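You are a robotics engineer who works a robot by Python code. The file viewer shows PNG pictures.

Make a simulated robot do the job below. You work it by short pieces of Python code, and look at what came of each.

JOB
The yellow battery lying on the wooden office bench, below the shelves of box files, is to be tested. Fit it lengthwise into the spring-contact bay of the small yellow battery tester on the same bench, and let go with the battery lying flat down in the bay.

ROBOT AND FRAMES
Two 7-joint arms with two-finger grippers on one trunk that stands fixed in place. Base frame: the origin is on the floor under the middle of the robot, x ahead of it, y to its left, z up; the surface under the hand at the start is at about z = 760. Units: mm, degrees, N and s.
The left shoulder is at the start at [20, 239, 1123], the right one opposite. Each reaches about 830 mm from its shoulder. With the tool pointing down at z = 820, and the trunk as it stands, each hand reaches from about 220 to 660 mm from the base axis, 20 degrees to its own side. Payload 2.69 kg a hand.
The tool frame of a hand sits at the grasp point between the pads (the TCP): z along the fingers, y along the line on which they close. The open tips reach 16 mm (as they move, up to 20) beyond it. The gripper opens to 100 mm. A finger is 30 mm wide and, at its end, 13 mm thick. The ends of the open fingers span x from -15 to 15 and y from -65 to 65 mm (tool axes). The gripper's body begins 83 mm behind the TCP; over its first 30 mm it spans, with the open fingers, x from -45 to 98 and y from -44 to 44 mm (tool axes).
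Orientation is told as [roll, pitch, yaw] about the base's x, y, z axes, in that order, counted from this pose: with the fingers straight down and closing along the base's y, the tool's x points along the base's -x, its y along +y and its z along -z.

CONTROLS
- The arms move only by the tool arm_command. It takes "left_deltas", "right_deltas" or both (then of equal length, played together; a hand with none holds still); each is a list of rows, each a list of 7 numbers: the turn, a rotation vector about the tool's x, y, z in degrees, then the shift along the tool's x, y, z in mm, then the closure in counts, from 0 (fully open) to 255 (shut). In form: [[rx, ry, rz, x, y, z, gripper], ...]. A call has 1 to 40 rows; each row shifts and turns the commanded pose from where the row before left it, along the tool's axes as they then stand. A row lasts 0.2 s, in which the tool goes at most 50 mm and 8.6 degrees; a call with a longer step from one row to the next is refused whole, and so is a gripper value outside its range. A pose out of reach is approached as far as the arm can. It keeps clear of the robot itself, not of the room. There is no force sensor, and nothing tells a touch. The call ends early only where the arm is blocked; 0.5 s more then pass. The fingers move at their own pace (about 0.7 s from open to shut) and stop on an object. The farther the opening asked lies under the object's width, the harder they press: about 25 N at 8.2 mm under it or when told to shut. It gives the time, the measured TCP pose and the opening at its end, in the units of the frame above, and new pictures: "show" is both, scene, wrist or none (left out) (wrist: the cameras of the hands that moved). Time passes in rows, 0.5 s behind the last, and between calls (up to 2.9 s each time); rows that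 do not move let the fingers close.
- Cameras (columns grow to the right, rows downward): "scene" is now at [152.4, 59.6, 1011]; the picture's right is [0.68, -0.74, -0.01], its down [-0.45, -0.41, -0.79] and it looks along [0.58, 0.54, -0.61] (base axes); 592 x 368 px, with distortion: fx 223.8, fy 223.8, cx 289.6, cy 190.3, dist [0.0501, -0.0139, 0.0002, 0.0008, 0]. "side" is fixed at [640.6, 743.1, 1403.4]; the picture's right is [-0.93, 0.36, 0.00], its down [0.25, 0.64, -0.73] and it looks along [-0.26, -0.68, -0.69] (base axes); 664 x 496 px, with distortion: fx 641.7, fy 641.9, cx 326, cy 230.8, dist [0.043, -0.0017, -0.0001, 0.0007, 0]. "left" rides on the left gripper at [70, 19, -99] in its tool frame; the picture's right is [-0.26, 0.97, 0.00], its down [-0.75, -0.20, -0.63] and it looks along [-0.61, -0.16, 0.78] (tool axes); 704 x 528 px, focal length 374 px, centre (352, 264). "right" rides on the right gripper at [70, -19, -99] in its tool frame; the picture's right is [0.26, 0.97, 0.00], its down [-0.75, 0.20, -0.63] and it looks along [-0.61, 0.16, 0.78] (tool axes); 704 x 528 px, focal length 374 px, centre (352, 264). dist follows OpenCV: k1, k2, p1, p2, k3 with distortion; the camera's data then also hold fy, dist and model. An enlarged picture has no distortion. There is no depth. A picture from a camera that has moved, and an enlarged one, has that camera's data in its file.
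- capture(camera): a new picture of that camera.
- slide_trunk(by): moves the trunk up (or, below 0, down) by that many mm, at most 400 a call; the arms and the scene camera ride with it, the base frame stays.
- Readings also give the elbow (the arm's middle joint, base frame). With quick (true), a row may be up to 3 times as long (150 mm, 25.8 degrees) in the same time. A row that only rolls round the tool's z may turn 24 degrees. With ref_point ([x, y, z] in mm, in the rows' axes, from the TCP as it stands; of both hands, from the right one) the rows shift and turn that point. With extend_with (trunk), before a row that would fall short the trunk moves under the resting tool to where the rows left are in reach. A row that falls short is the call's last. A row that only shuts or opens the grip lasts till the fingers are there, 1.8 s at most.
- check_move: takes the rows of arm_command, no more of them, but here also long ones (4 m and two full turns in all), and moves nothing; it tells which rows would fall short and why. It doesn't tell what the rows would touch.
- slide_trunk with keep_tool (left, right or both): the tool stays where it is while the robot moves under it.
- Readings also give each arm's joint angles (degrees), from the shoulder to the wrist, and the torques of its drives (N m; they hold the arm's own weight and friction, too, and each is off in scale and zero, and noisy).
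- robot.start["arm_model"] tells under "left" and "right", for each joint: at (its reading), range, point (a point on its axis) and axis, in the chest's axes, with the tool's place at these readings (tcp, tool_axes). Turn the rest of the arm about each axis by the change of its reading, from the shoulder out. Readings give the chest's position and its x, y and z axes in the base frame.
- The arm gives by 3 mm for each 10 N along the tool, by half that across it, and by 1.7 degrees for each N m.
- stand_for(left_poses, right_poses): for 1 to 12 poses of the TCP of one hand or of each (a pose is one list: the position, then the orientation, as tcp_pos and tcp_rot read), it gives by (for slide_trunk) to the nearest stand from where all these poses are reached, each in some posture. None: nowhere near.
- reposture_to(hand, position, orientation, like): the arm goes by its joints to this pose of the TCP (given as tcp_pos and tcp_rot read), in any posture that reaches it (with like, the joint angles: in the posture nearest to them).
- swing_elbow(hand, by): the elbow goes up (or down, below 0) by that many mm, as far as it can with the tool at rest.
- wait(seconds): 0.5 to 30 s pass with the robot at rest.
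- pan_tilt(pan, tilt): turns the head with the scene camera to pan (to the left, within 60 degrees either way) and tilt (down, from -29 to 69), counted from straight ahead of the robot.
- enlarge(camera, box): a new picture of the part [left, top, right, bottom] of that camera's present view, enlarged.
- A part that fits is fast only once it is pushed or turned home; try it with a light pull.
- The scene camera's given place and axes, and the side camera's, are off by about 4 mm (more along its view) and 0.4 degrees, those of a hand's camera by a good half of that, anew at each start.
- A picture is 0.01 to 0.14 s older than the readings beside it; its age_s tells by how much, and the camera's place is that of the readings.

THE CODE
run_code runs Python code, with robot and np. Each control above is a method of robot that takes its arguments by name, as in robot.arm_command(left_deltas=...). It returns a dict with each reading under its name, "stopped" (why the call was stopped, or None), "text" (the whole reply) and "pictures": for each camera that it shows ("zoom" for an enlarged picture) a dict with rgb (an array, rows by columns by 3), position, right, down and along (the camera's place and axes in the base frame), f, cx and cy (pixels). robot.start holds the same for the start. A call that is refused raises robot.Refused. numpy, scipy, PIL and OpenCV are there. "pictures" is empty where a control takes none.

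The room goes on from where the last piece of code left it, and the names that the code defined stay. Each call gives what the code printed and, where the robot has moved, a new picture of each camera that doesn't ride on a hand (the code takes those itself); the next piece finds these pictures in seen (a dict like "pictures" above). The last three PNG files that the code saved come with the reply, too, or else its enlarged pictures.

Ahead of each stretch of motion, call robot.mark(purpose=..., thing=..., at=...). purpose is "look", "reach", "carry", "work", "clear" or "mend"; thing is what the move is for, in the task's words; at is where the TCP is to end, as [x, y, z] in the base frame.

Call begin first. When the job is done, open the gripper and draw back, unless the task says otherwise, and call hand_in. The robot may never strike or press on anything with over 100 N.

Request:
begin()

```text
The code runs in /workdir/runs/start0.
time: 0.0
left_tcp_pos: [394.7, 424.4, 1067.2]
left_tcp_rot: [-0.2, 0.0, -0.1]
left_opening: 99.9
left_joint angles: [164.8, 13.1, -22.7, 104.0, -6.3, -56.2, -22.0]
left_joint torques: [15.17, -8.33, 1.06, -4.27, -0.06, -0.12, -0.08]
left_elbow: [127.0, 322.4, 1418.1]
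right_tcp_pos: [429.8, 18.6, 1038.6]
right_tcp_rot: [-0.1, 0.0, 0.0]
right_opening: 100.0
right_joint angles: [117.2, 9.5, 78.8, 89.0, 116.1, 84.5, -104.3]
right_joint torques: [16.53, 2.01, 6.77, -2.27, 0.12, -0.05, 0.01]
right_elbow: [311.1, -264.5, 1264.1]
trunk travel left (down, up): [-350.0, 340.0]
chest position: [19.8, -0.3, 1123.4]
chest axes: [[0.9999, -0.0001, -0.0173], [0.0001, 1.0, -0.0001], [0.0173, 0.0001, 0.9999]]
head pan, tilt: [42.6, 36.8]
at 0 s; pictures: scene, side
```

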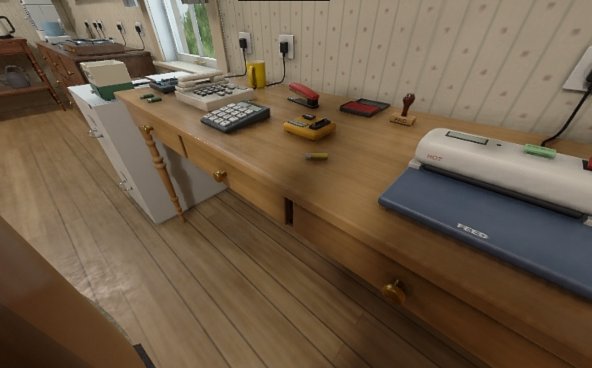

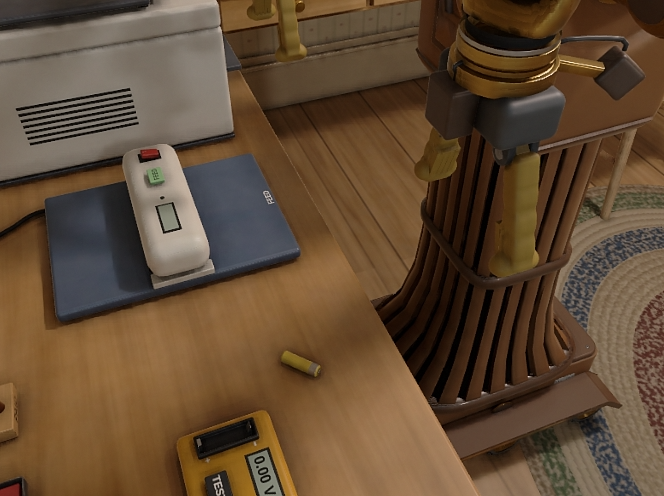

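```python
print(robot.start.keys())
for k,v in robot.start.items():
    if k not in ('pictures',): print(k, v)
for c,p in robot.start['pictures'].items():
    print(c,{k:(v if k!='rgb' else v.shape) for k,v in p.items()})
from PIL import Image
def save(p,name):
    Image.fromarray(p['rgb']).save(name)
z1=robot.enlarge(camera='side',box=[160,330,350,496]); 
print(z1['text'])
save(z1['pictures']['zoom'],'z1.png')
z2=robot.enlarge(camera='scene',box=[270,95,360,175]); save(z2['pictures']['zoom'],'z2.png')
l=robot.capture(camera='left'); save(l['pictures']['left'],'l.png')
for z in (z1['pictures']['zoom'],z2['pictures']['zoom'],l['pictures']['left']):
    print({k:(v if k!='rgb' else v.shape) for k,v in z.items()})
```

```text
dict_keys(['stopped', 'text', 'time', 'left_tcp_pos', 'left_tcp_rot', 'left_opening', 'left_joint angles', 'left_joint torques', 'left_elbow', 'right_tcp_pos', 'right_tcp_rot', 'right_opening', 'right_joint angles', 'right_joint torques', 'right_elbow', 'trunk travel left (down, up)', 'chest position', 'chest axes', 'head pan, tilt', 'pictures', 'arm_model'])
stopped None
text time: 0.0
left_tcp_pos: [394.7, 424.4, 1067.2]
left_tcp_rot: [-0.2, 0.0, -0.1]
left_opening: 99.9
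left_joint angles: [164.8, 13.1, -22.7, 104.0, -6.3, -56.2, -22.0]
left_joint torques: [15.17, -8.33, 1.06, -4.27, -0.06, -0.12, -0.08]
left_elbow: [127.0, 322.4, 1418.1]
right_tcp_pos: [429.8, 18.6, 1038.6]
right_tcp_rot: [-0.1, 0.0, 0.0]
right_opening: 100.0
right_joint angles: [117.2, 9.5, 78.8, 89.0, 116.1, 84.5, -104.3]
right_joint torques: [16.53, 2.01, 6.77, -2.27, 0.12, -0.05, 0.01]
right_elbow: [311.1, -264.5, 1264.1]
trunk travel left (down, up): [-350.0, 340.0]
chest position: [19.8, -0.3, 1123.4]
chest axes: [[0.9999, -0.0001, -0.0173], [0.0001, 1.0, -0.0001], [0.0173, 0.0001, 0.9999]]
head pan, tilt: [42.6, 36.8]
time 0.0
left_tcp_pos [394.7, 424.4, 1067.2]
left_tcp_rot [-0.2, 0.0, -0.1]
left_opening 99.9
left_joint angles [164.8, 13.1, -22.7, 104.0, -6.3, -56.2, -22.0]
left_joint torques [15.17, -8.33, 1.06, -4.27, -0.06, -0.12, -0.08]
left_elbow [127.0, 322.4, 1418.1]
right_tcp_pos [429.8, 18.6, 1038.6]
right_tcp_rot [-0.1, 0.0, 0.0]
right_opening 100.0
right_joint angles [117.2, 9.5, 78.8, 89.0, 116.1, 84.5, -104.3]
right_joint torques [16.53, 2.01, 6.77, -2.27, 0.12, -0.05, 0.01]
right_elbow [311.1, -264.5, 1264.1]
trunk travel left (down, up) [-350.0, 340.0]
chest position [19.8, -0.3, 1123.4]
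chest axes [[0.9999, -0.0001, -0.0173], [0.0001, 1.0, -0.0001], [0.0173, 0.0001, 0.9999]]
head pan, tilt [42.6, 36.8]
arm_model {'left': {'at': [164.75, 13.14, -22.65, 103.95, -6.31, -56.21, -21.95], 'range': [[-66.0, 170.0], [-23.0, 147.0], [-147.0, 147.0], [2.0, 144.0], [-164.0, 164.0], [-115.0, 115.0], [-172.0, 172.0]], 'point': [[0.6, 169.7, 0.4], [0.6, 238.7, 0.4], [23.8, 260.7, 91.7], [103.7, 323.1, 295.5], [192.0, 361.7, 269.9], [351.7, 424.3, 162.5], [353.6, 424.2, 107.5]], 'axis': [[0.0, -1.0, -0.0001], [-0.9692, 0.0, 0.2463], [-0.2399, -0.2272, -0.9438], [-0.4249, 0.8987, -0.1084], [-0.7893, -0.3092, 0.5305], [0.3736, -0.9275, 0.0153], [-0.034, 0.0027, 0.9994]], 'slides': [False, False, False, False, False, False, False], 'tcp': [358.7, 423.8, -42.4], 'tool_axes': [[-0.9994, 0.0, -0.034], [0.0, 1.0, -0.0027], [0.034, -0.0027, -0.9994]]}, 'right': {'at': [117.17, 9.46, 78.75, 89.02, 116.06, 84.53, -104.3], 'range': [[-66.0, 170.0], [-23.0, 147.0], [-147.0, 147.0], [2.0, 144.0], [-164.0, 164.0], [-115.0, 115.0], [-172.0, 172.0]], 'point': [[0.6, -169.9, 0.4], [0.6, -238.9, 0.4], [84.7, -254.8, 45.4], [287.9, -263.3, 147.6], [337.2, -176.8, 153.1], [387.6, 18.4, 135.3], [389.5, 18.4, 80.3]], 'axis': [[0.0, -1.0, -0.0001], [0.4719, 0.0001, -0.8817], [0.8697, -0.1644, 0.4654], [-0.4345, 0.1924, 0.8799], [0.249, 0.9645, -0.0879], [-0.9685, 0.247, -0.0331], [0.0339, -0.0011, -0.9994]], 'slides': [False, False, False, False, False, False, False], 'tcp': [394.5, 18.2, -69.6], 'tool_axes': [[-0.9994, -0.0001, -0.0339], [0.0, 1.0, -0.0011], [0.0339, -0.0011, -0.9994]]}}
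scene {'position': array([ 152.4,   59.6, 1011. ]), 'right': array([ 0.6767, -0.7361, -0.0117]), 'down': array([-0.4543, -0.4051, -0.7935]), 'along': array([ 0.5794,  0.5423, -0.6085]), 'f': 223.8, 'cx': 289.6, 'cy': 190.3, 'fy': 223.8, 'dist': array([ 0.0501, -0.0139,  0.0002,  0.0008,  0.    ]), 'model': 'radial', 'age_s': 0.021, 'rgb': (368, 592, 3)}
right {'position': array([ 3.5870e+02, -9.0000e-01,  1.1364e+03]), 'right': array([-2.576e-01,  9.663e-01, -7.000e-04]), 'down': array([0.7517, 0.2009, 0.6281]), 'along': array([ 0.607 ,  0.1614, -0.7782]), 'f': 374.0, 'cx': 352.0, 'cy': 264.0, 'age_s': 0.04, 'rgb': (528, 704, 3)}
left {'position': array([ 326.1,  442.4, 1165.4]), 'right': array([ 0.2582,  0.9661, -0.0031]), 'down': array([ 0.7506, -0.1987,  0.6303]), 'along': array([ 0.6083, -0.165 , -0.7764]), 'f': 374.0, 'cx': 352.0, 'cy': 264.0, 'age_s': 0.046, 'rgb': (528, 704, 3)}
side {'position': array([ 640.6,  743.1, 1403.4]), 'right': array([-0.9343,  0.3565,  0.    ]), 'down': array([ 0.2453,  0.6429, -0.7256]), 'along': array([-0.2587, -0.6779, -0.6881]), 'f': 641.7, 'cx': 326.0, 'cy': 230.8, 'fy': 641.9, 'dist': array([ 0.043 , -0.0017, -0.0001,  0.0007,  0.    ]), 'model': 'radial', 'age_s': 0.115, 'rgb': (496, 664, 3)}
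3.03 times; it has an f, cx and cy of its own
{'position': array([ 640.6,  743.1, 1403.4]), 'right': array([-0.9343,  0.3565,  0.    ]), 'down': array([ 0.2453,  0.6429, -0.7256]), 'along': array([-0.2587, -0.6779, -0.6881]), 'f': 1944.4, 'cx': 546.3, 'cy': -299.6, 'age_s': 0.115, 'rgb': (498, 664, 3)}
{'position': array([ 152.4,   59.6, 1011. ]), 'right': array([ 0.6767, -0.7361, -0.0117]), 'down': array([-0.4543, -0.4051, -0.7935]), 'along': array([ 0.5794,  0.5423, -0.6085]), 'f': 1053.7, 'cx': 177.3, 'cy': 444.9, 'age_s': 0.021, 'rgb': (373, 592, 3)}
{'position': array([ 326.1,  442.4, 1165.4]), 'right': array([ 0.2582,  0.9661, -0.0031]), 'down': array([ 0.7506, -0.1987,  0.6303]), 'along': array([ 0.6083, -0.165 , -0.7764]), 'f': 374.0, 'cx': 352.0, 'cy': 264.0, 'age_s': 0.046, 'rgb': (528, 704, 3)}
at 0 s; pictures: z1.png, z2.png, l.png
```

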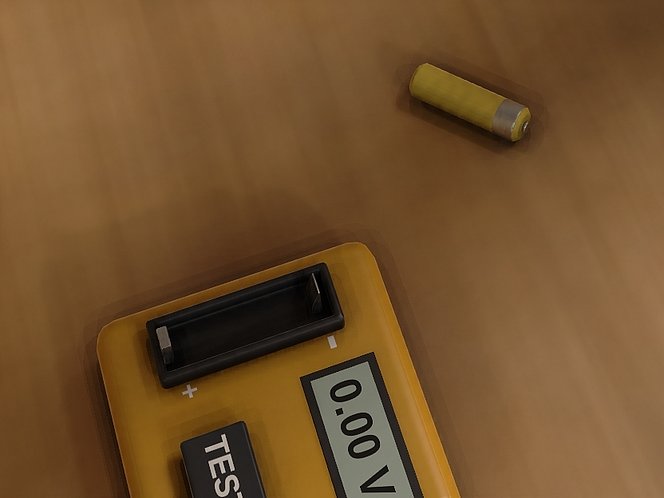

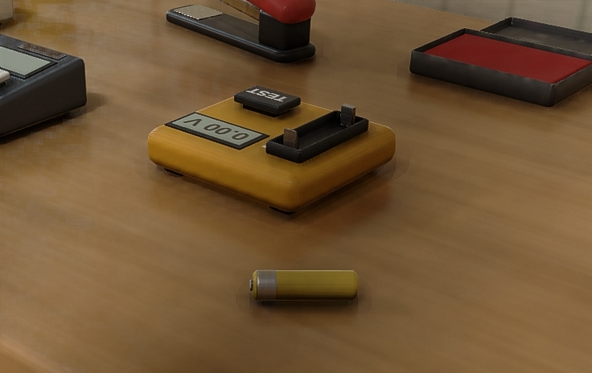

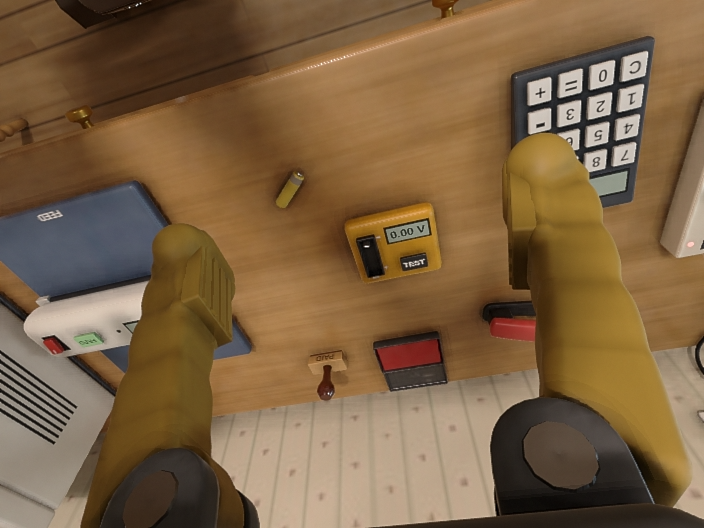

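```python
P={}
def zoom(cam,box,name):
    r=robot.enlarge(camera=cam,box=box); p=r['pictures']['zoom']; P[name]=p; save(p,name+'.png'); 
    print(name,r['text'],p['f'],p['cx'],p['cy'],p['rgb'].shape); return p
zoom('side',[175,400,285,483],'s_bay')
zoom('scene',[280,100,340,145],'c_bay')
zoom('left',[320,195,440,285],'l_bay')
```

```text
s_bay 6.06 times; it has an f, cx and cy of its own 3889.7 911.3 -1020.4 (498, 664, 3)
c_bay 8.37 times; it has an f, cx and cy of its own 1873.7 126.0 750.4 (373, 592, 3)
l_bay 5.87 times; it has an f, cx and cy of its own 2194.1 187.7 404.8 (528, 704, 3)
at 0 s; pictures: s_bay.png, c_bay.png, l_bay.png
```

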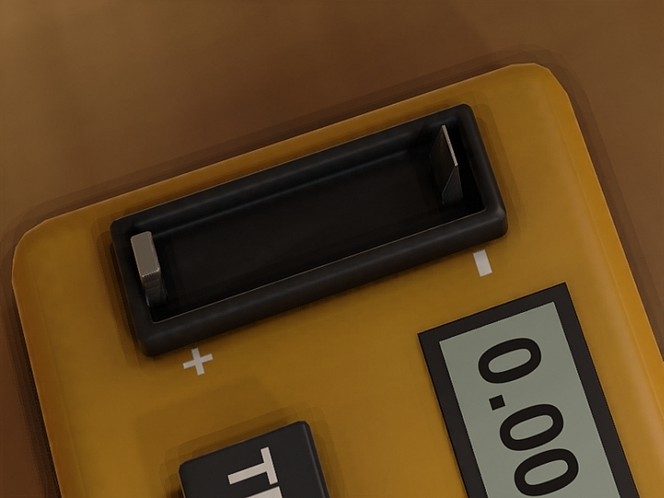

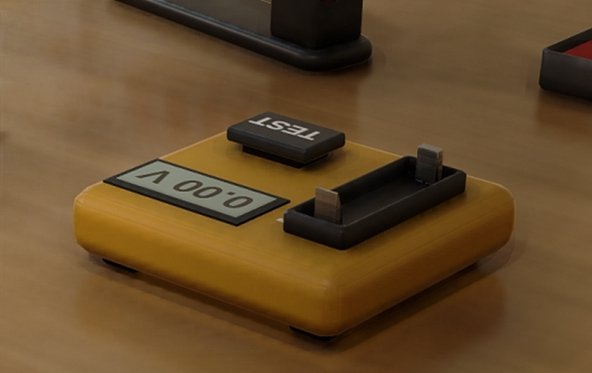

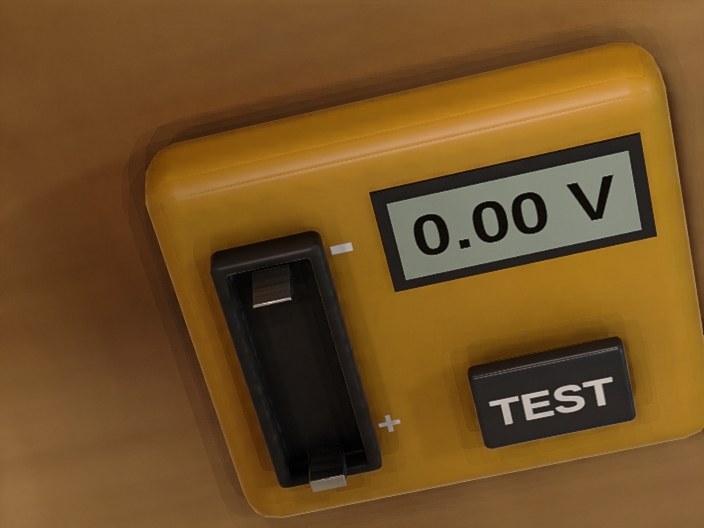

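```python
zoom('side',[245,322,355,405],'s_bat')
zoom('scene',[290,140,345,175],'c_bat')
zoom('left',[232,145,349,233],'l_bat')
```

```text
s_bat 6.03 times; it has an f, cx and cy of its own 3870.8 488.8 -549.3 (498, 664, 3)
c_bat 10.68 times; it has an f, cx and cy of its own 2391.3 -1.1 535.8 (373, 592, 3)
l_bat 6.00 times; it has an f, cx and cy of its own 2243.9 721.0 714.0 (528, 704, 3)
at 0 s; pictures: s_bat.png, c_bat.png, l_bat.png
```

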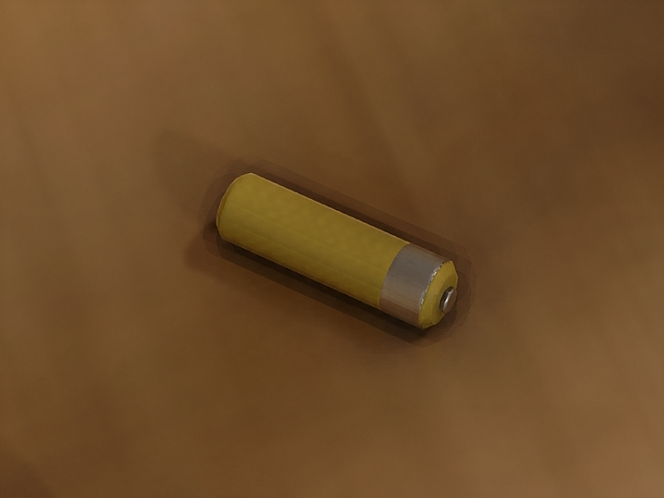

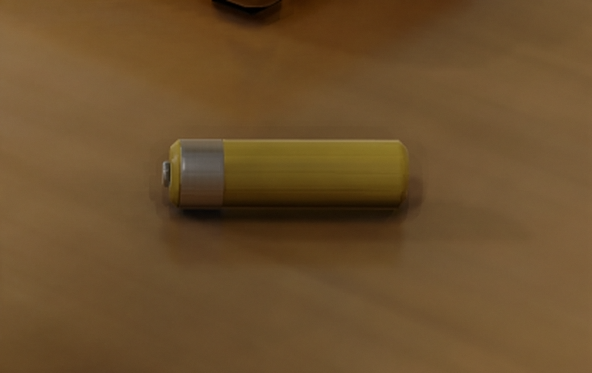

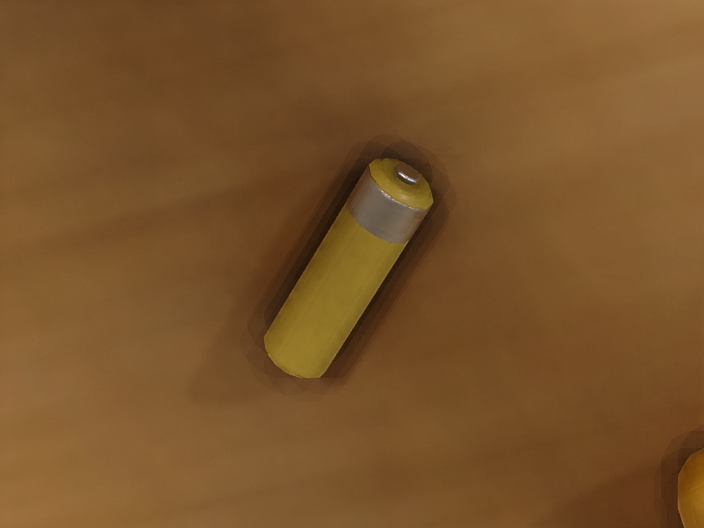

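```python
def ray(p,uv):
    d=np.array(p['along'])+np.array(p['right'])*(uv[0]-p['cx'])/p['f']+np.array(p['down'])*(uv[1]-p['cy'])/p['f']
    return np.array(p['position'],float),d/np.linalg.norm(d)
def tri(obs):
    A=np.zeros((3,3));b=np.zeros(3);rs=[]
    for n,uv in obs:
        o,d=ray(P[n],uv);M=np.eye(3)-np.outer(d,d);A+=M;b+=M@o;rs.append((o,M))
    x=np.linalg.solve(A,b)
    return x,[round(float(np.linalg.norm(M@(x-o))),1) for o,M in rs]
def onz(n,uv,z):
    o,d=ray(P[n],uv);return o+d*(z-o[2])/d[2]
def proj(p,X):
    d=np.array(X)-p['position'];z=d@p['along']
    return np.array([p['cx']+p['f']*(d@p['right'])/z,p['cy']+p['f']*(d@p['down'])/z])
np.set_printoptions(precision=1,suppress=True)
print('nub',tri([('s_bat',(449,299)),('c_bat',(165,174)),('l_bat',(407,173))]))
print('neg',tri([('s_bat',(230,206)),('c_bat',(408,174)),('l_bat',(293,360))]))
print('leafA(-y)',tri([('s_bay',(443,126)),('c_bay',(338,193)),('l_bay',(254,306))]))
print('leafB(+y)',tri([('s_bay',(456,166)),('c_bay',(316,187)),('l_bay',(291,300))]))
print('post',tri([('s_bay',(145,254)),('c_bay',(431,148)),('l_bay',(329,484))]))
print('plus',tri([('s_bay',(198,362)),('l_bay',(389,423))]))
print('minus',tri([('s_bay',(482,263)),('l_bay',(341,248))]))
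print('disp',tri([('s_bay',(566,283)),('c_bay',(240,229)),('l_bay',(370,192))]))
print('disp',tri([('s_bay',(418,334)),('c_bay',(291,200)),('l_bay',(395,292))]))
```

```text
nub (array([494.8, 334.7, 767.4]), [2.4, 2.7, 1.0])
neg (array([527.9, 297.8, 766.8]), [2.9, 3.4, 1.0])
leafA(-y) (array([592.1, 385. , 800.3]), [2.6, 3.4, 1.5])
leafB(+y) (array([592.1, 393.1, 800.3]), [2.7, 3.1, 1.3])
post (array([645.4, 389. , 798.3]), [2.7, 3.5, 1.4])
plus (array([641. , 404.7, 783.8]), [1.1, 1.1])
minus (array([591.2, 404.6, 783.9]), [1.1, 1.1])
disp (array([579.9, 412.8, 785.8]), [2.7, 3.5, 1.2])
disp (array([605.7, 413.1, 787. ]), [2.7, 3.5, 1.5])
at 0 s; pictures: none, as the robot has not moved
```

```python
import cv2
def crop(name,box,s=4,g=0.55,out=None):
    a=P[name]['rgb'][box[1]:box[3],box[0]:box[2]].astype(np.float32)/255
    a=cv2.resize(a,None,fx=s,fy=s,interpolation=cv2.INTER_CUBIC).clip(0,1)**g
    a=(a*255).astype(np.uint8)
    if out: Image.fromarray(a).save(out)
    return a
crop('s_bay',(100,90,520,370),2.5,0.5,'a.png')
crop('c_bay',(270,130,480,260),5,0.5,'b.png')
crop('l_bay',(195,220,405,500),3.5,0.5,'c.png')
```

```text
at 0 s; pictures: a.png, b.png, c.png
```

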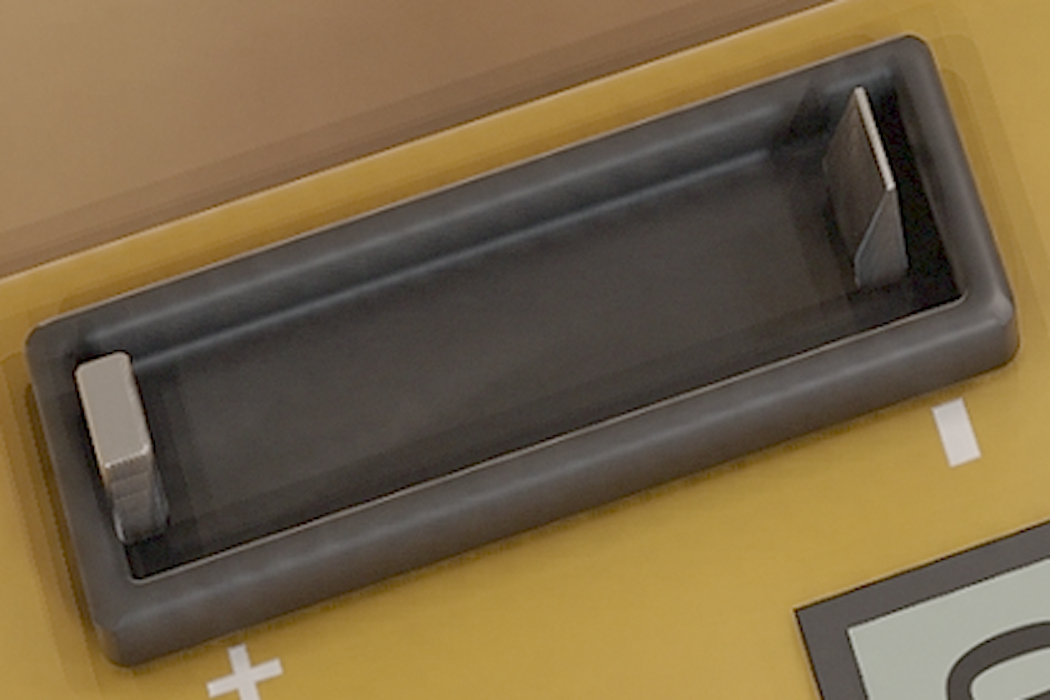

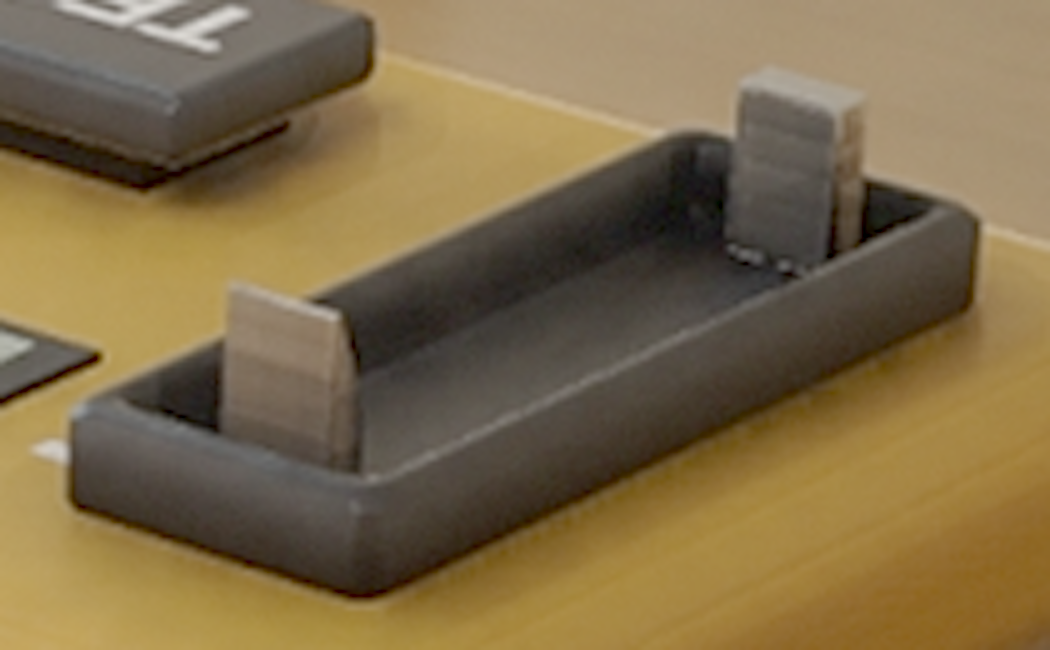

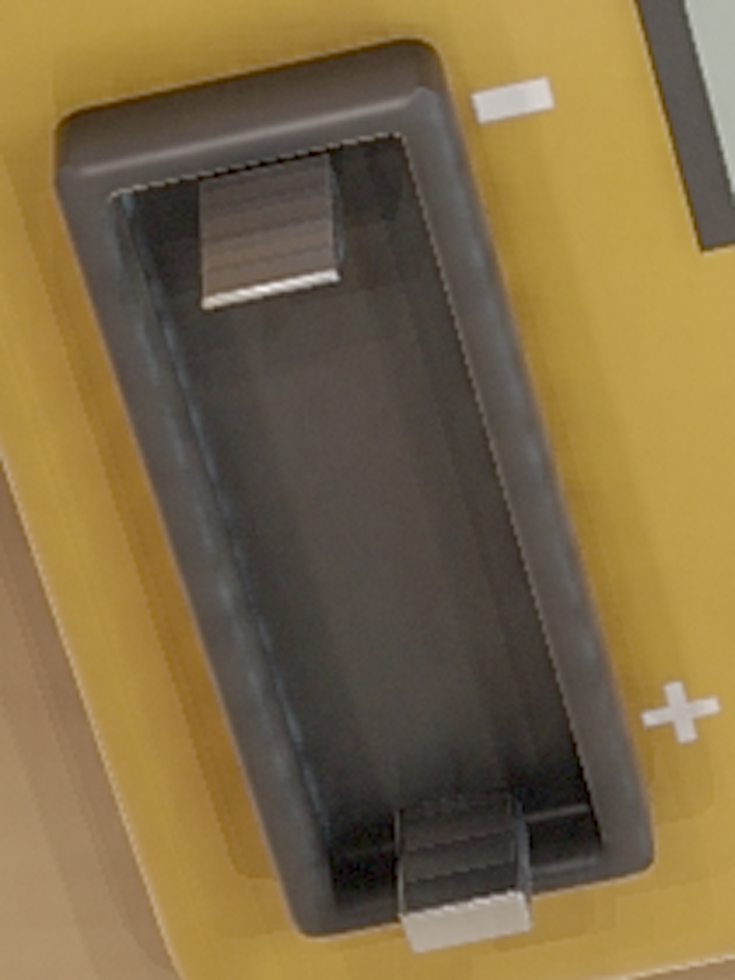

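```python
zoom('side',[400,110,570,290],'s_fing')
zoom('left',[110,200,290,370],'l_fing')
r=robot.capture(camera='right'); P['r0']=r['pictures']['right']; save(P['r0'],'r0.png')
P['l0']=l['pictures']['left']
```

```text
s_fing 2.77 times; it has an f, cx and cy of its own 1779.1 -106.3 334.0 (498, 664, 3)
l_fing 3.11 times; it has an f, cx and cy of its own 1161.6 824.1 198.8 (528, 704, 3)
at 0 s; pictures: s_fing.png, l_fing.png, r0.png
```

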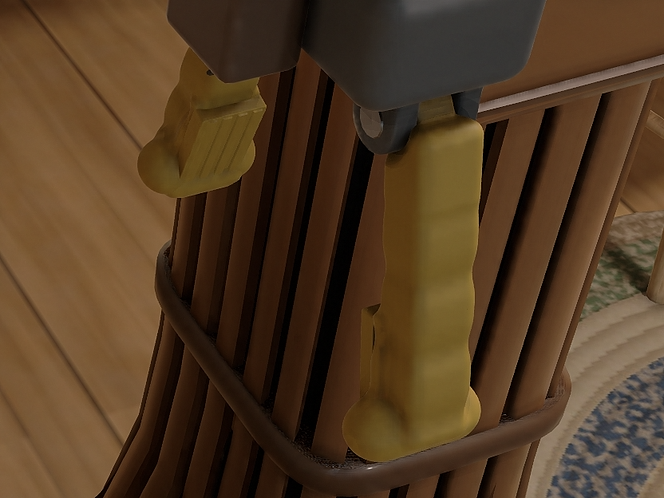

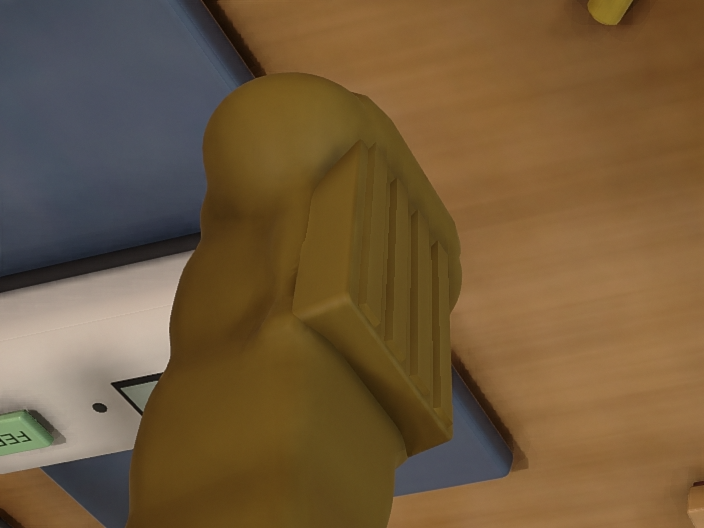

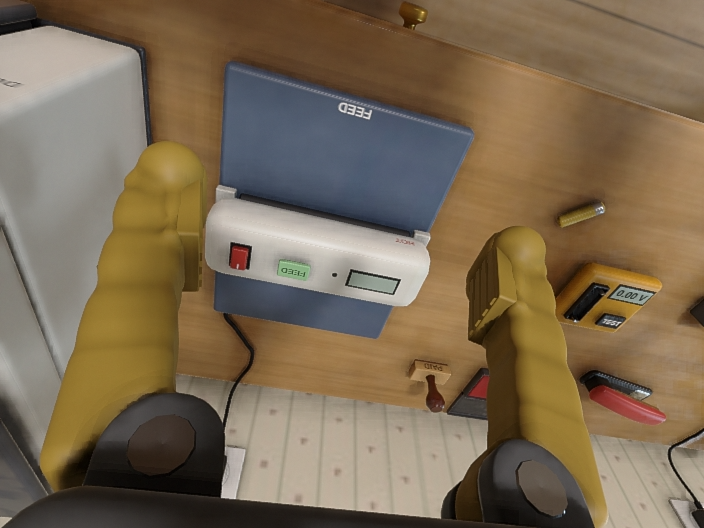

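```python
from scipy.spatial.transform import Rotation as Rot
R0=np.diag([-1.,1,-1])
def Rm(rpy): return Rot.from_euler('xyz',rpy,degrees=True).as_matrix()@R0
st=robot.start
Tl=np.array(st['left_tcp_pos']);Rl=Rm(st['left_tcp_rot'])
def toolray(p,uv,T,R):
    o,d=ray(p,uv);return R.T@(o-T),R.T@d
for uv in [(362,142),(349,296),(452,437),(447,250),(357,95),(460,262)]:
    o,d=toolray(P['l_fing'],uv,Tl,Rl); print(uv,o+d*(-50-o[1])/d[1])
print(o, Rl.T@P['l0']['right'],Rl.T@P['l0']['down'],Rl.T@P['l0']['along'])
zoom('right',[530,250,647,338],'r_bay')
zoom('right',[525,170,642,258],'r_bat')
zoom('left',[470,120,640,300],'l_fing2')
```

```text
(362, 142) [  9.4 -50.    3.5]
(349, 296) [  1.9 -50.  -12.9]
(452, 437) [-21.2 -50.  -12.8]
(447, 250) [ -9.3 -50.    6.3]
(357, 95) [ 13.  -50.    7.5]
(460, 262) [-12.3 -50.    7.3]
[ 68.6  17.5 -98.3] [-0.3  1.  -0. ] [-0.8 -0.2 -0.6] [-0.6 -0.2  0.8]
r_bay 6.00 times; it has an f, cx and cy of its own 2243.9 -1067.0 84.0 (528, 704, 3)
r_bat 6.00 times; it has an f, cx and cy of its own 2243.9 -1037.0 564.0 (528, 704, 3)
l_fing2 2.93 times; it has an f, cx and cy of its own 1097.0 -243.5 422.4 (528, 704, 3)
at 0 s; pictures: r_bay.png, r_bat.png, l_fing2.png
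```

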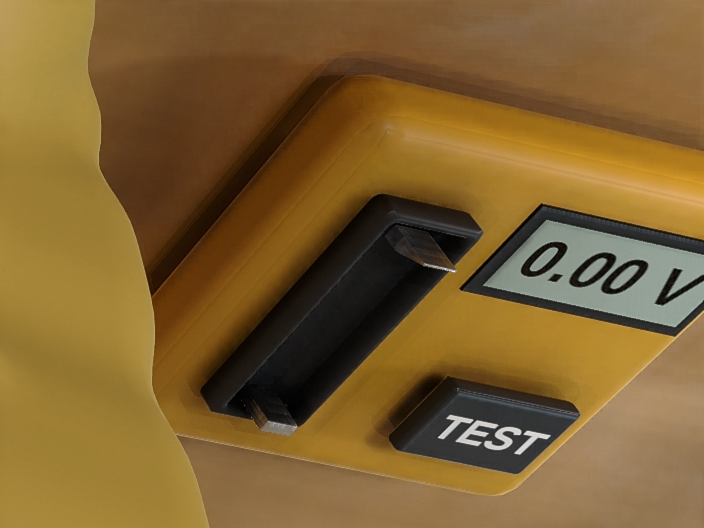

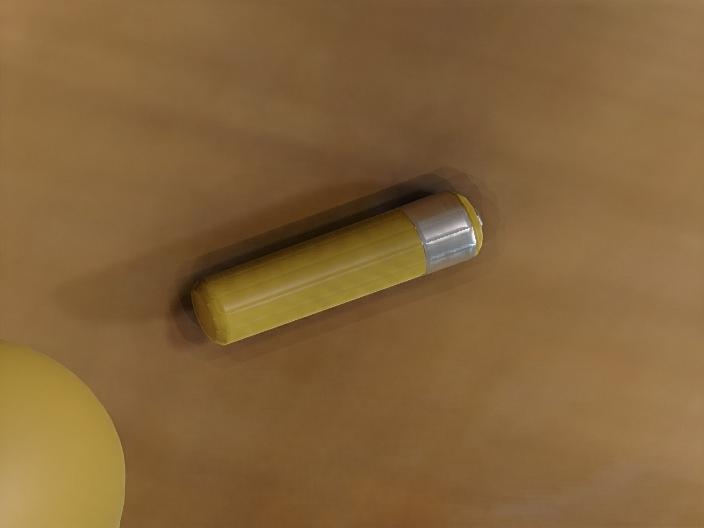

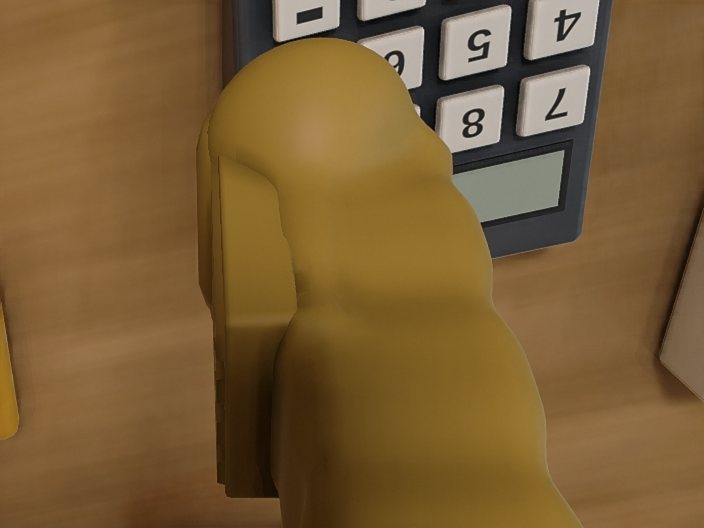

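```python
from scipy.optimize import least_squares
def symfit(p,uv1,uv2,T,R):
    def f(v):
        w,y,z=v
        return np.r_[proj(p,T+R@np.array([w,y,z]))-uv1,proj(p,T+R@np.array([-w,y,z]))-uv2]
    s=least_squares(f,[10,-50,0]);return s.x,s.fun
print(symfit(P['l_fing'],(362,142),(447,250),Tl,Rl))
print(symfit(P['l_fing'],(349,296),(452,437),Tl,Rl))
print(symfit(P['l_fing2'],(227,322),(226,496),Tl,Rl))
for n,b in (('s_fing',(330,280,500,480)),):
    crop(n,b,4,0.6,'a.png')
crop('s_fing',(120,50,290,220),4,0.6,'b.png')
zoom('right',[440,205,580,360],'r_fing')
```

```text
(array([  8.8, -50.2,   5.1]), array([ 5.7, -3.6, -6.2,  3.9]))
(array([ 10.1, -41.7, -23.3]), array([ 0.4, -0.3, -0.4,  0.3]))
(array([ 10.1,  42. , -23.1]), array([-0., -0.,  0.,  0.]))
r_fing 3.41 times; it has an f, cx and cy of its own 1274.0 -186.2 201.0 (528, 704, 3)
at 0 s; pictures: a.png, b.png, r_fing.png
```

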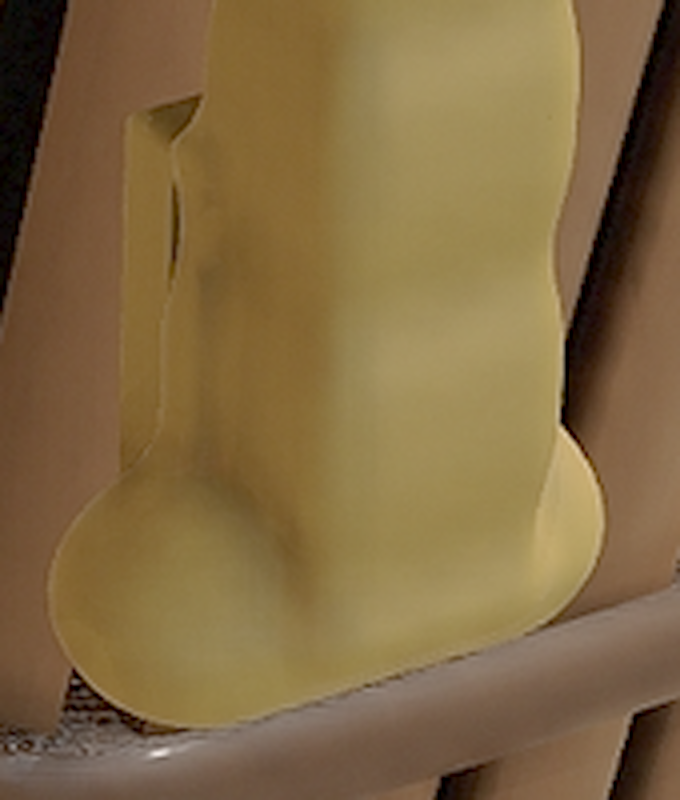

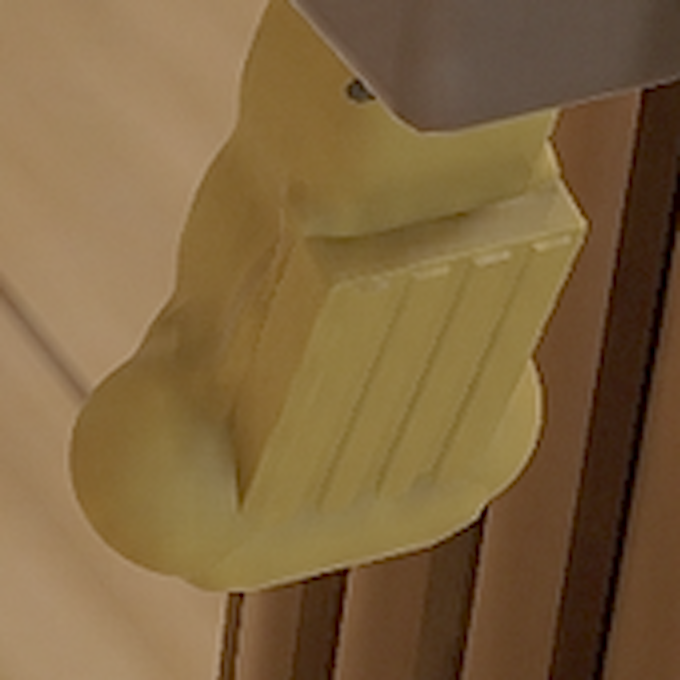

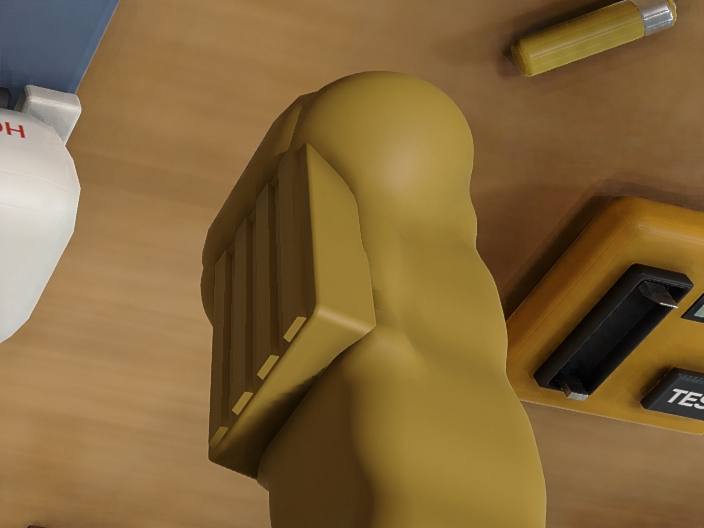

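```python
def rpy_of(R): return Rot.from_matrix(R@R0).as_euler('xyz',degrees=True)
def rows_to(T0,R0_,T1,R1,g,n=1):
    rows=[];Tc=np.array(T0,float);Rc=R0_.copy()
    rv=Rot.from_matrix(R0_.T@R1).as_rotvec()
    for i in range(1,n+1):
        Tn=np.array(T0)+(np.array(T1)-T0)*i/n;Rn=R0_@Rot.from_rotvec(rv*i/n).as_matrix()
        rows.append([*np.degrees(Rot.from_matrix(Rc.T@Rn).as_rotvec()),*(Rc.T@(Tn-Tc)),g]);Tc,Rc=Tn,Rn
    return [[float(x) for x in r] for r in rows]
for yaw in (0,180):
  for pitch in (0,-10,-20):
    R=Rot.from_euler('y',pitch,degrees=True).as_matrix()@Rm([0,0,yaw])
    Rp=Rot.from_euler('z',132,degrees=True).as_matrix()@R
    poses=[[511,316,780,*rpy_of(Rp)],[619,389,810,*rpy_of(R)],[619,389,850,*rpy_of(R)]]
    r=robot.stand_for(left_poses=[[float(x) for x in p] for p in poses])
    print(yaw,pitch,R[:,2],r['text'])
```

```text
0 0 [ 0.  0. -1.] by: None
0 -10 [ 0.2  0.  -1. ] by: -100.0
0 -20 [ 0.3  0.  -0.9] by: -100.0
180 0 [ 0.  0. -1.] by: None
180 -10 [ 0.2  0.  -1. ] by: -100.0
180 -20 [ 0.3  0.  -0.9] by: -100.0
at 0 s; pictures: scene, side
```

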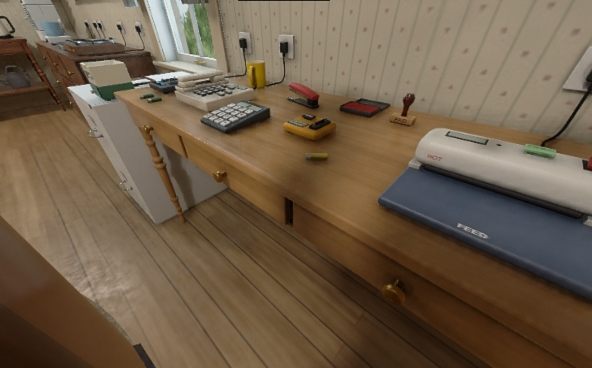

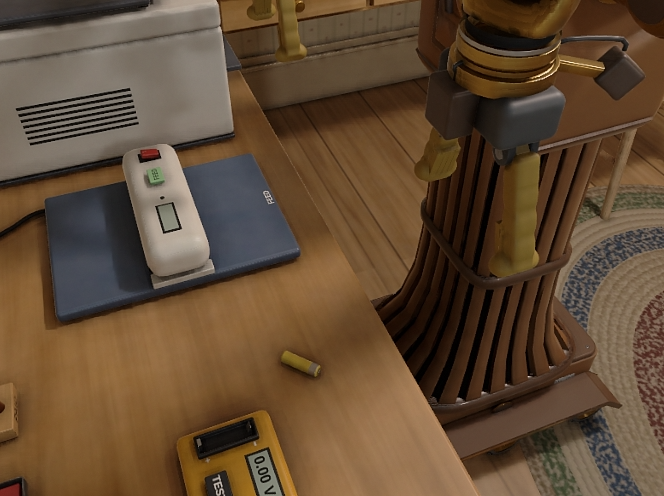

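```python
def Rz(a): return Rot.from_euler('z',a,degrees=True).as_matrix()
def Ry(a): return Rot.from_euler('y',a,degrees=True).as_matrix()
def Rx(a): return Rot.from_euler('x',a,degrees=True).as_matrix()
for yaw in (0,180):
  for pitch in (-10,-15,-20):
    R=Ry(pitch)@Rm([0,0,yaw]); Rp=Rz(132)@R
    rows=rows_to(Tl,Rl,[511,316,840],Rp,150,4)+rows_to([511,316,840],Rp,[511,316,780],Rp,150,1)+rows_to([511,316,780],Rp,[511,316,840],Rp,150,1)+rows_to([511,316,840],Rp,[615,389,850],R,150,4)+rows_to([615,389,850],R,[615,389,805],R,150,2)
    r=robot.check_move(left_deltas=rows)
    print(yaw,pitch,r['text'],'\n')
```

```text
0 -10 every row is in reach 

0 -15 every row is in reach 

0 -20 every row is in reach 

180 -10 every row is in reach 

180 -15 every row is in reach 

180 -20 every row is in reach
at 0 s; pictures: scene, side
```

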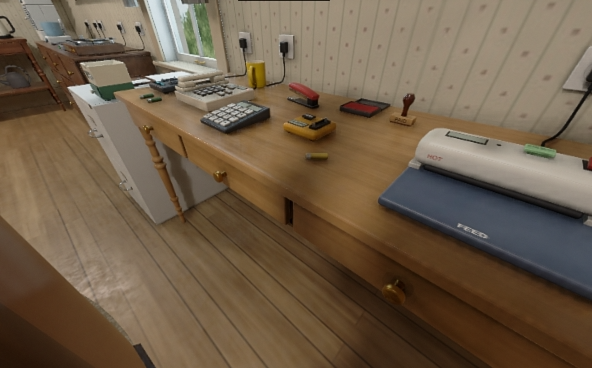

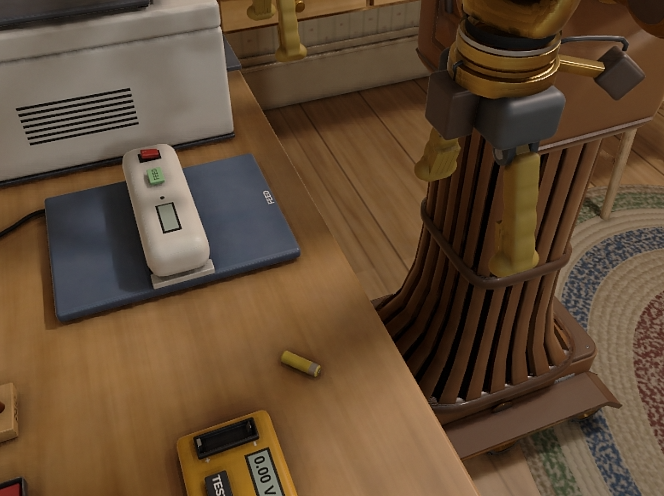

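```python
for yaw in (0,180):
  for pitch in (0,-3,-5,-7):
    R=Ry(pitch)@Rm([0,0,yaw]); Rp=Rz(132)@R
    rows=rows_to(Tl,Rl,[511,316,840],Rp,150,4)+rows_to([511,316,840],Rp,[511,316,780],Rp,150,1)+rows_to([511,316,780],Rp,[511,316,840],Rp,150,1)+rows_to([511,316,840],Rp,[619,389,850],R,150,4)+rows_to([619,389,850],R,[619,389,803],R,150,2)
    r=robot.check_move(left_deltas=rows)
    print(yaw,pitch,r['text'],'\n')
```

```text
0 0 left hand would fall short: row 12 (row 12: the arm is stretched; short by 12.0 mm and 0.0 degrees; the last pose is in reach with the trunk moved by -50.0 mm; with extend_with the robot looks for a place from which the rows are in reach) 

0 -3 every row is in reach 

0 -5 every row is in reach 

0 -7 every row is in reach 

180 0 left hand would fall short: row 10, 11, 12 (row 10: joint 7 at its end (1 is at the shoulder); short by 6.0 mm and 7.0 degrees; the last pose is in reach with the trunk moved by -50.0 mm; with extend_with the robot looks for a place from which the rows are in reach) 

180 -3 left hand would fall short: row 11, 12 (row 11: joint 7 at its end (1 is at the shoulder); short by 18.0 mm and 2.0 degrees; another posture of the arm reaches the last pose; with extend_with the robot looks for a place from which the rows are in reach) 

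180 -5 left hand would fall short: row 11, 12 (row 11: joint 7 at its end (1 is at the shoulder); short by 6.0 mm and 1.0 degrees; another posture of the arm reaches the last pose; with extend_with the robot looks for a place from which the rows are in reach) 

180 -7 every row is in reach
at 0 s; pictures: scene, side
```

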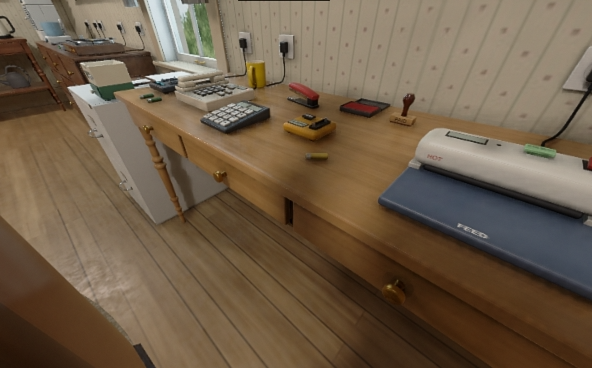

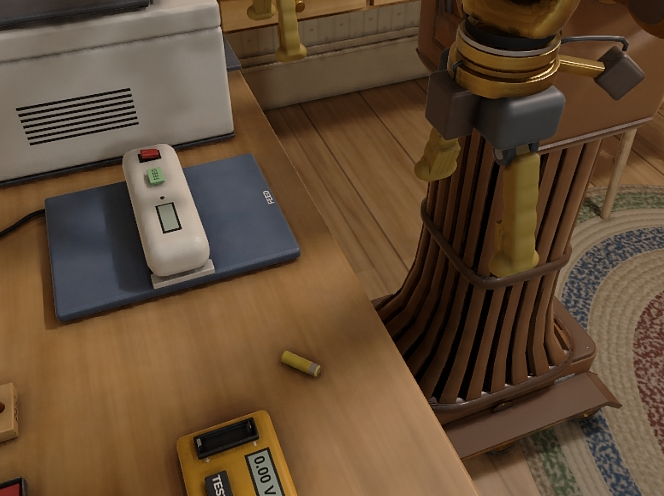

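```python
np.set_printoptions(precision=2,suppress=True)
crop('r_bay',(190,180,500,450),3,0.5,'a.png')
OBS={
'nub':[('s_bat',(449,299)),('c_bat',(164,174)),('l_bat',(407,173))],
'neg':[('c_bat',(408,174)),('r_bat',(205,314))],
'leafA':[('s_bay',(444,126)),('c_bay',(337.6,191.6)),('l_bay',(253.3,307.5)),('r_bay',(424,265))],
'leafB':[('s_bay',(456,165.2)),('c_bay',(316.4,187.2)),('l_bay',(291.5,299)),('r_bay',(455,271))],
'd1':[('s_bay',(566,283)),('c_bay',(240,229)),('l_bay',(370,192)),('r_bay',(542,204))],
'd2':[('s_bay',(418,334)),('c_bay',(291,200)),('l_bay',(395,292)),('r_bay',(460,289))],
'd3':[('c_bay',(103,181)),('l_bay',(640,133))],
'd4':[('c_bay',(160,159)),('l_bay',(657,236)),('r_bay',(674,336))],
'plus':[('s_bay',(198,362)),('l_bay',(389,423))],
'minus':[('s_bay',(482,263)),('l_bay',(341,248))],
'post':[('s_bay',(145.5,254.2)),('c_bay',(430.2,148.1)),('l_bay',(328.7,483.4)),('r_bay',(279,428))],
'rim_mp':[('s_bay',(485.2,209.2)),('l_bay',(310.1,258.3))],
'rim_pp':[('s_bay',(153.2,322)),('l_bay',(367,462.9))],
}
CAMS='sclr'
SIG={'s':(4,0.4),'c':(4,0.4),'l':(2.2,0.22),'r':(2.2,0.22)}
def corr(p,v):
    A=np.array([p['right'],p['down'],p['along']]).T
    U,_,Vt=np.linalg.svd(A);A=U@Vt
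    A2=A@Rot.from_rotvec(np.radians(v[3:])).as_matrix()
    q=dict(p);q['position']=np.array(p['position'])+A@v[:3];q['right'],q['down'],q['along']=A2.T
    return q
def bundle(OBS,px=1.0):
    names=list(OBS);X0=np.array([tri(OBS[n])[0] for n in names])
    def f(v):
        C={c:v[6*i:6*i+6] for i,c in enumerate(CAMS)};X=v[24:].reshape(-1,3);r=[]
        for n,x in zip(names,X):
            for pn,uv in OBS[n]: r+=list((proj(corr(P[pn],C[pn[0]]),x)-uv)/px)
        for c in CAMS: r+=list(C[c][:3]/(SIG[c][0]/1.5))+list(C[c][3:]/(SIG[c][1]/1.5))
        return np.array(r)
    s=least_squares(f,np.r_[np.zeros(24),X0.ravel()],loss='soft_l1',f_scale=2)
    C={c:s.x[6*i:6*i+6] for i,c in enumerate(CAMS)};X=dict(zip(names,s.x[24:].reshape(-1,3)))
    return C,X,s
C,X,s=bundle(OBS)
for c in C: print(c,C[c])
for n in X: print(n,X[n],[np.round(proj(corr(P[pn],C[pn[0]]),X[n])-uv,1) for pn,uv in OBS[n]])
print(np.linalg.norm(X['nub']-X['neg']))
```

```text
s [-1.16  0.51  0.71  0.06  0.01  0.08]
c [ 0.11  0.63  2.02 -0.36 -0.28  0.  ]
l [ 0.19 -0.73  0.55  0.03  0.02  0.07]
r [-0.16  0.67 -1.84 -0.13  0.08 -0.  ]
nub [494.24 334.34 764.59] [array([ 0.2, -0.2]), array([ 0.7, -0.1]), array([ 0.5, -0.4])]
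neg [526.24 296.16 765.31] [array([-0.4, -0.4]), array([-0.4, -0.2])]
leafA [591.78 384.83 797.21] [array([-0.5, -0.6]), array([0.2, 1.5]), array([ 0.6, -0.1]), array([0.6, 0.2])]
leafB [591.88 392.74 796.85] [array([-0.1,  0.3]), array([0.6, 0.5]), array([-0.5, -0.2]), array([0.7, 0.3])]
d1 [579.39 412.87 783.03] [array([-0.5,  0.3]), array([-2.3, -1.9]), array([-0.7,  0.3]), array([-0.4, -1.1])]
d2 [605.51 412.93 783.45] [array([-0.2, -0.2]), array([0.2, 1. ]), array([ 0.1, -0.2]), array([0.4, 0.5])]
d3 [578.94 469.03 783.73] [array([ 0.5, -0.3]), array([ 0.1, -0.3])]
d4 [605.65 469.05 783.31] [array([-1.1,  0.1]), array([-0.2,  0.4]), array([-0.2, -0. ])]
plus [641.45 404.22 782.84] [array([-0.1, -0.1]), array([ 0.1, -0.1])]
minus [591.67 404.14 783.  ] [array([0.1, 0.1]), array([-0.1,  0.1])]
post [645.09 388.95 795.1 ] [array([1. , 0.2]), array([ 0.6, -0.2]), array([0.4, 0.2]), array([-0.7,  0.3])]
rim_mp [588.75 397.82 788.56] [array([0.3, 0.3]), array([-0.3,  0.4])]
rim_pp [646.84 397.66 788.58] [array([-0.1, -0.1]), array([ 0.1, -0.1])]
49.816492761072425
at 0 s; pictures: a.png
```

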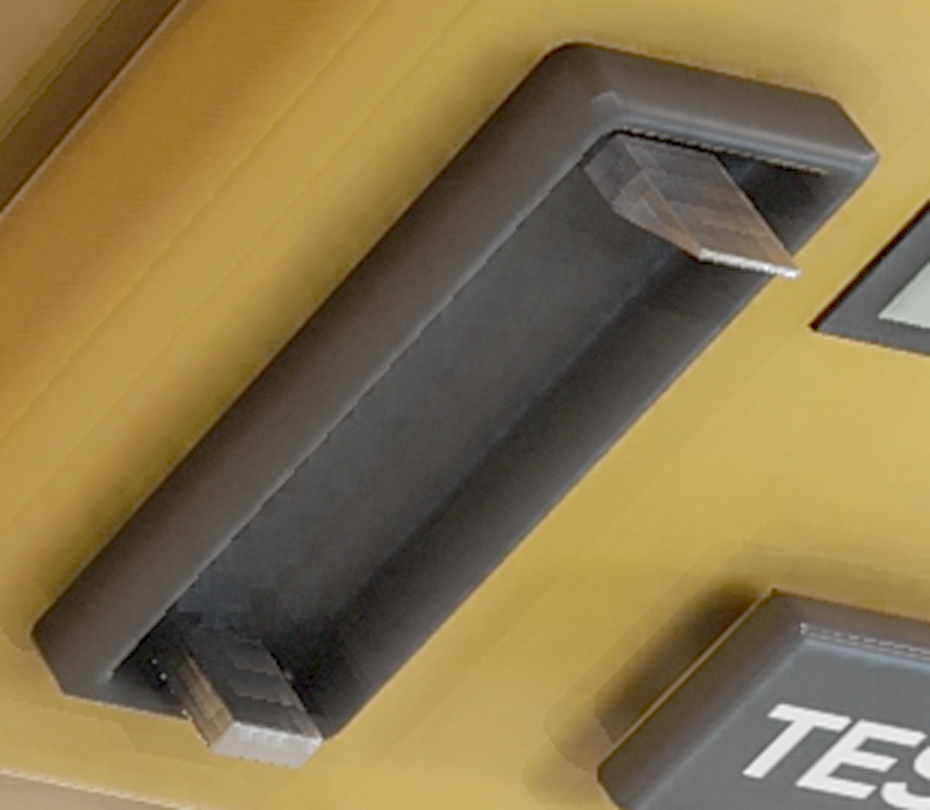

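```python
cmdT=Tl.copy();cmdR=Rl.copy();cmdG=0
def prof(n):
    w=np.minimum(np.minimum(np.arange(1,n+1),np.arange(n,0,-1)),3).astype(float);return np.cumsum(w)/w.sum()
def poses_to_rows(poses):
    rows=[];Tc,Rc=cmdT,cmdR
    for Tn,Rn,g in poses:
        rows.append([float(x) for x in [*np.degrees(Rot.from_matrix(Rc.T@Rn).as_rotvec()),*(Rc.T@(np.array(Tn)-Tc)),round(g)]]);Tc,Rc=np.array(Tn,float),Rn
    return rows
def seg(T0,Ra,g0,T1,Rb,g1,n,s=None):
    rv=Rot.from_matrix(Ra.T@Rb).as_rotvec();s=prof(n) if s is None else s
    return [(np.array(T0)+(np.array(T1)-np.array(T0))*u,Ra@Rot.from_rotvec(rv*u).as_matrix(),g0+(g1-g0)*u) for u in s]
def play(poses):
    global cmdT,cmdR,cmdG,last,mT,mR
    rows=poses_to_rows(poses)
    last=robot.arm_command(left_deltas=rows)
    cmdT,cmdR,cmdG=np.array(poses[-1][0],float),poses[-1][1],poses[-1][2]
    mT=np.array(last['left_tcp_pos']);mR=Rm(last['left_tcp_rot'])
    print(last['text']);print('cmd',cmdT,rpy_of(cmdR),'err',mT-cmdT,np.degrees(Rot.from_matrix(mR@cmdR.T).as_rotvec()))
    return last
LEAN=-8
Rplace=Ry(LEAN)@Rm([0,0,0]);Rpick=Rz(130)@Rplace
bc=(X['nub']+X['neg'])/2
Tpre=np.array([bc[0],bc[1],765.0])-13*Rpick[:,2]+[0,0,42]
poses=seg(cmdT,cmdR,0,Tpre,Rpick,175,20)
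print(robot.check_move(left_deltas=poses_to_rows(poses))['text'])
robot.mark(purpose='reach',thing='yellow battery',at=[float(x) for x in Tpre])
play(poses)
r=robot.capture(camera='left');P['l1']=r['pictures']['left'];save(P['l1'],'l1.png');T1,R1=mT.copy(),mR.copy()
```

```text
every row is in reach
time: 5.5
left_tcp_pos: [511.6, 312.5, 820.0]
left_tcp_rot: [-0.1, -8.3, 129.9]
left_opening: 31.5
left_joint angles: [113.9, -14.7, -28.7, 83.4, 37.3, -45.4, 100.1]
left_joint torques: [26.02, -1.21, -5.33, -2.05, -0.14, -0.21, -0.04]
left_elbow: [318.8, 168.4, 1226.0]
right_tcp_pos: [430.7, 17.5, 1038.0]
right_tcp_rot: [-0.1, 0.1, 0.0]
right_opening: 100.0
right_joint angles: [117.2, 9.5, 78.7, 89.1, 116.1, 84.6, -104.3]
right_joint torques: [16.49, 2.38, 6.99, -2.57, 0.12, -0.05, 0.0]
right_elbow: [312.6, -264.6, 1263.9]
left joints allow a turn about the tool's z of: [330.0, -50.0]
trunk travel left (down, up): [-350.0, 340.0]
chest position: [19.6, 0.6, 1122.2]
chest axes: [[0.9998, -0.0001, -0.0174], [0.0, 1.0, 0.0], [0.0174, 0.0, 0.9998]]
head pan, tilt: [42.6, 36.8]
cmd [511.4  313.86 819.87] [  0.  -8. 130.] err [ 0.2  -1.36  0.13] [ 0.29  0.12 -0.11]
at 6 s; pictures: scene, side, l1.png
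```

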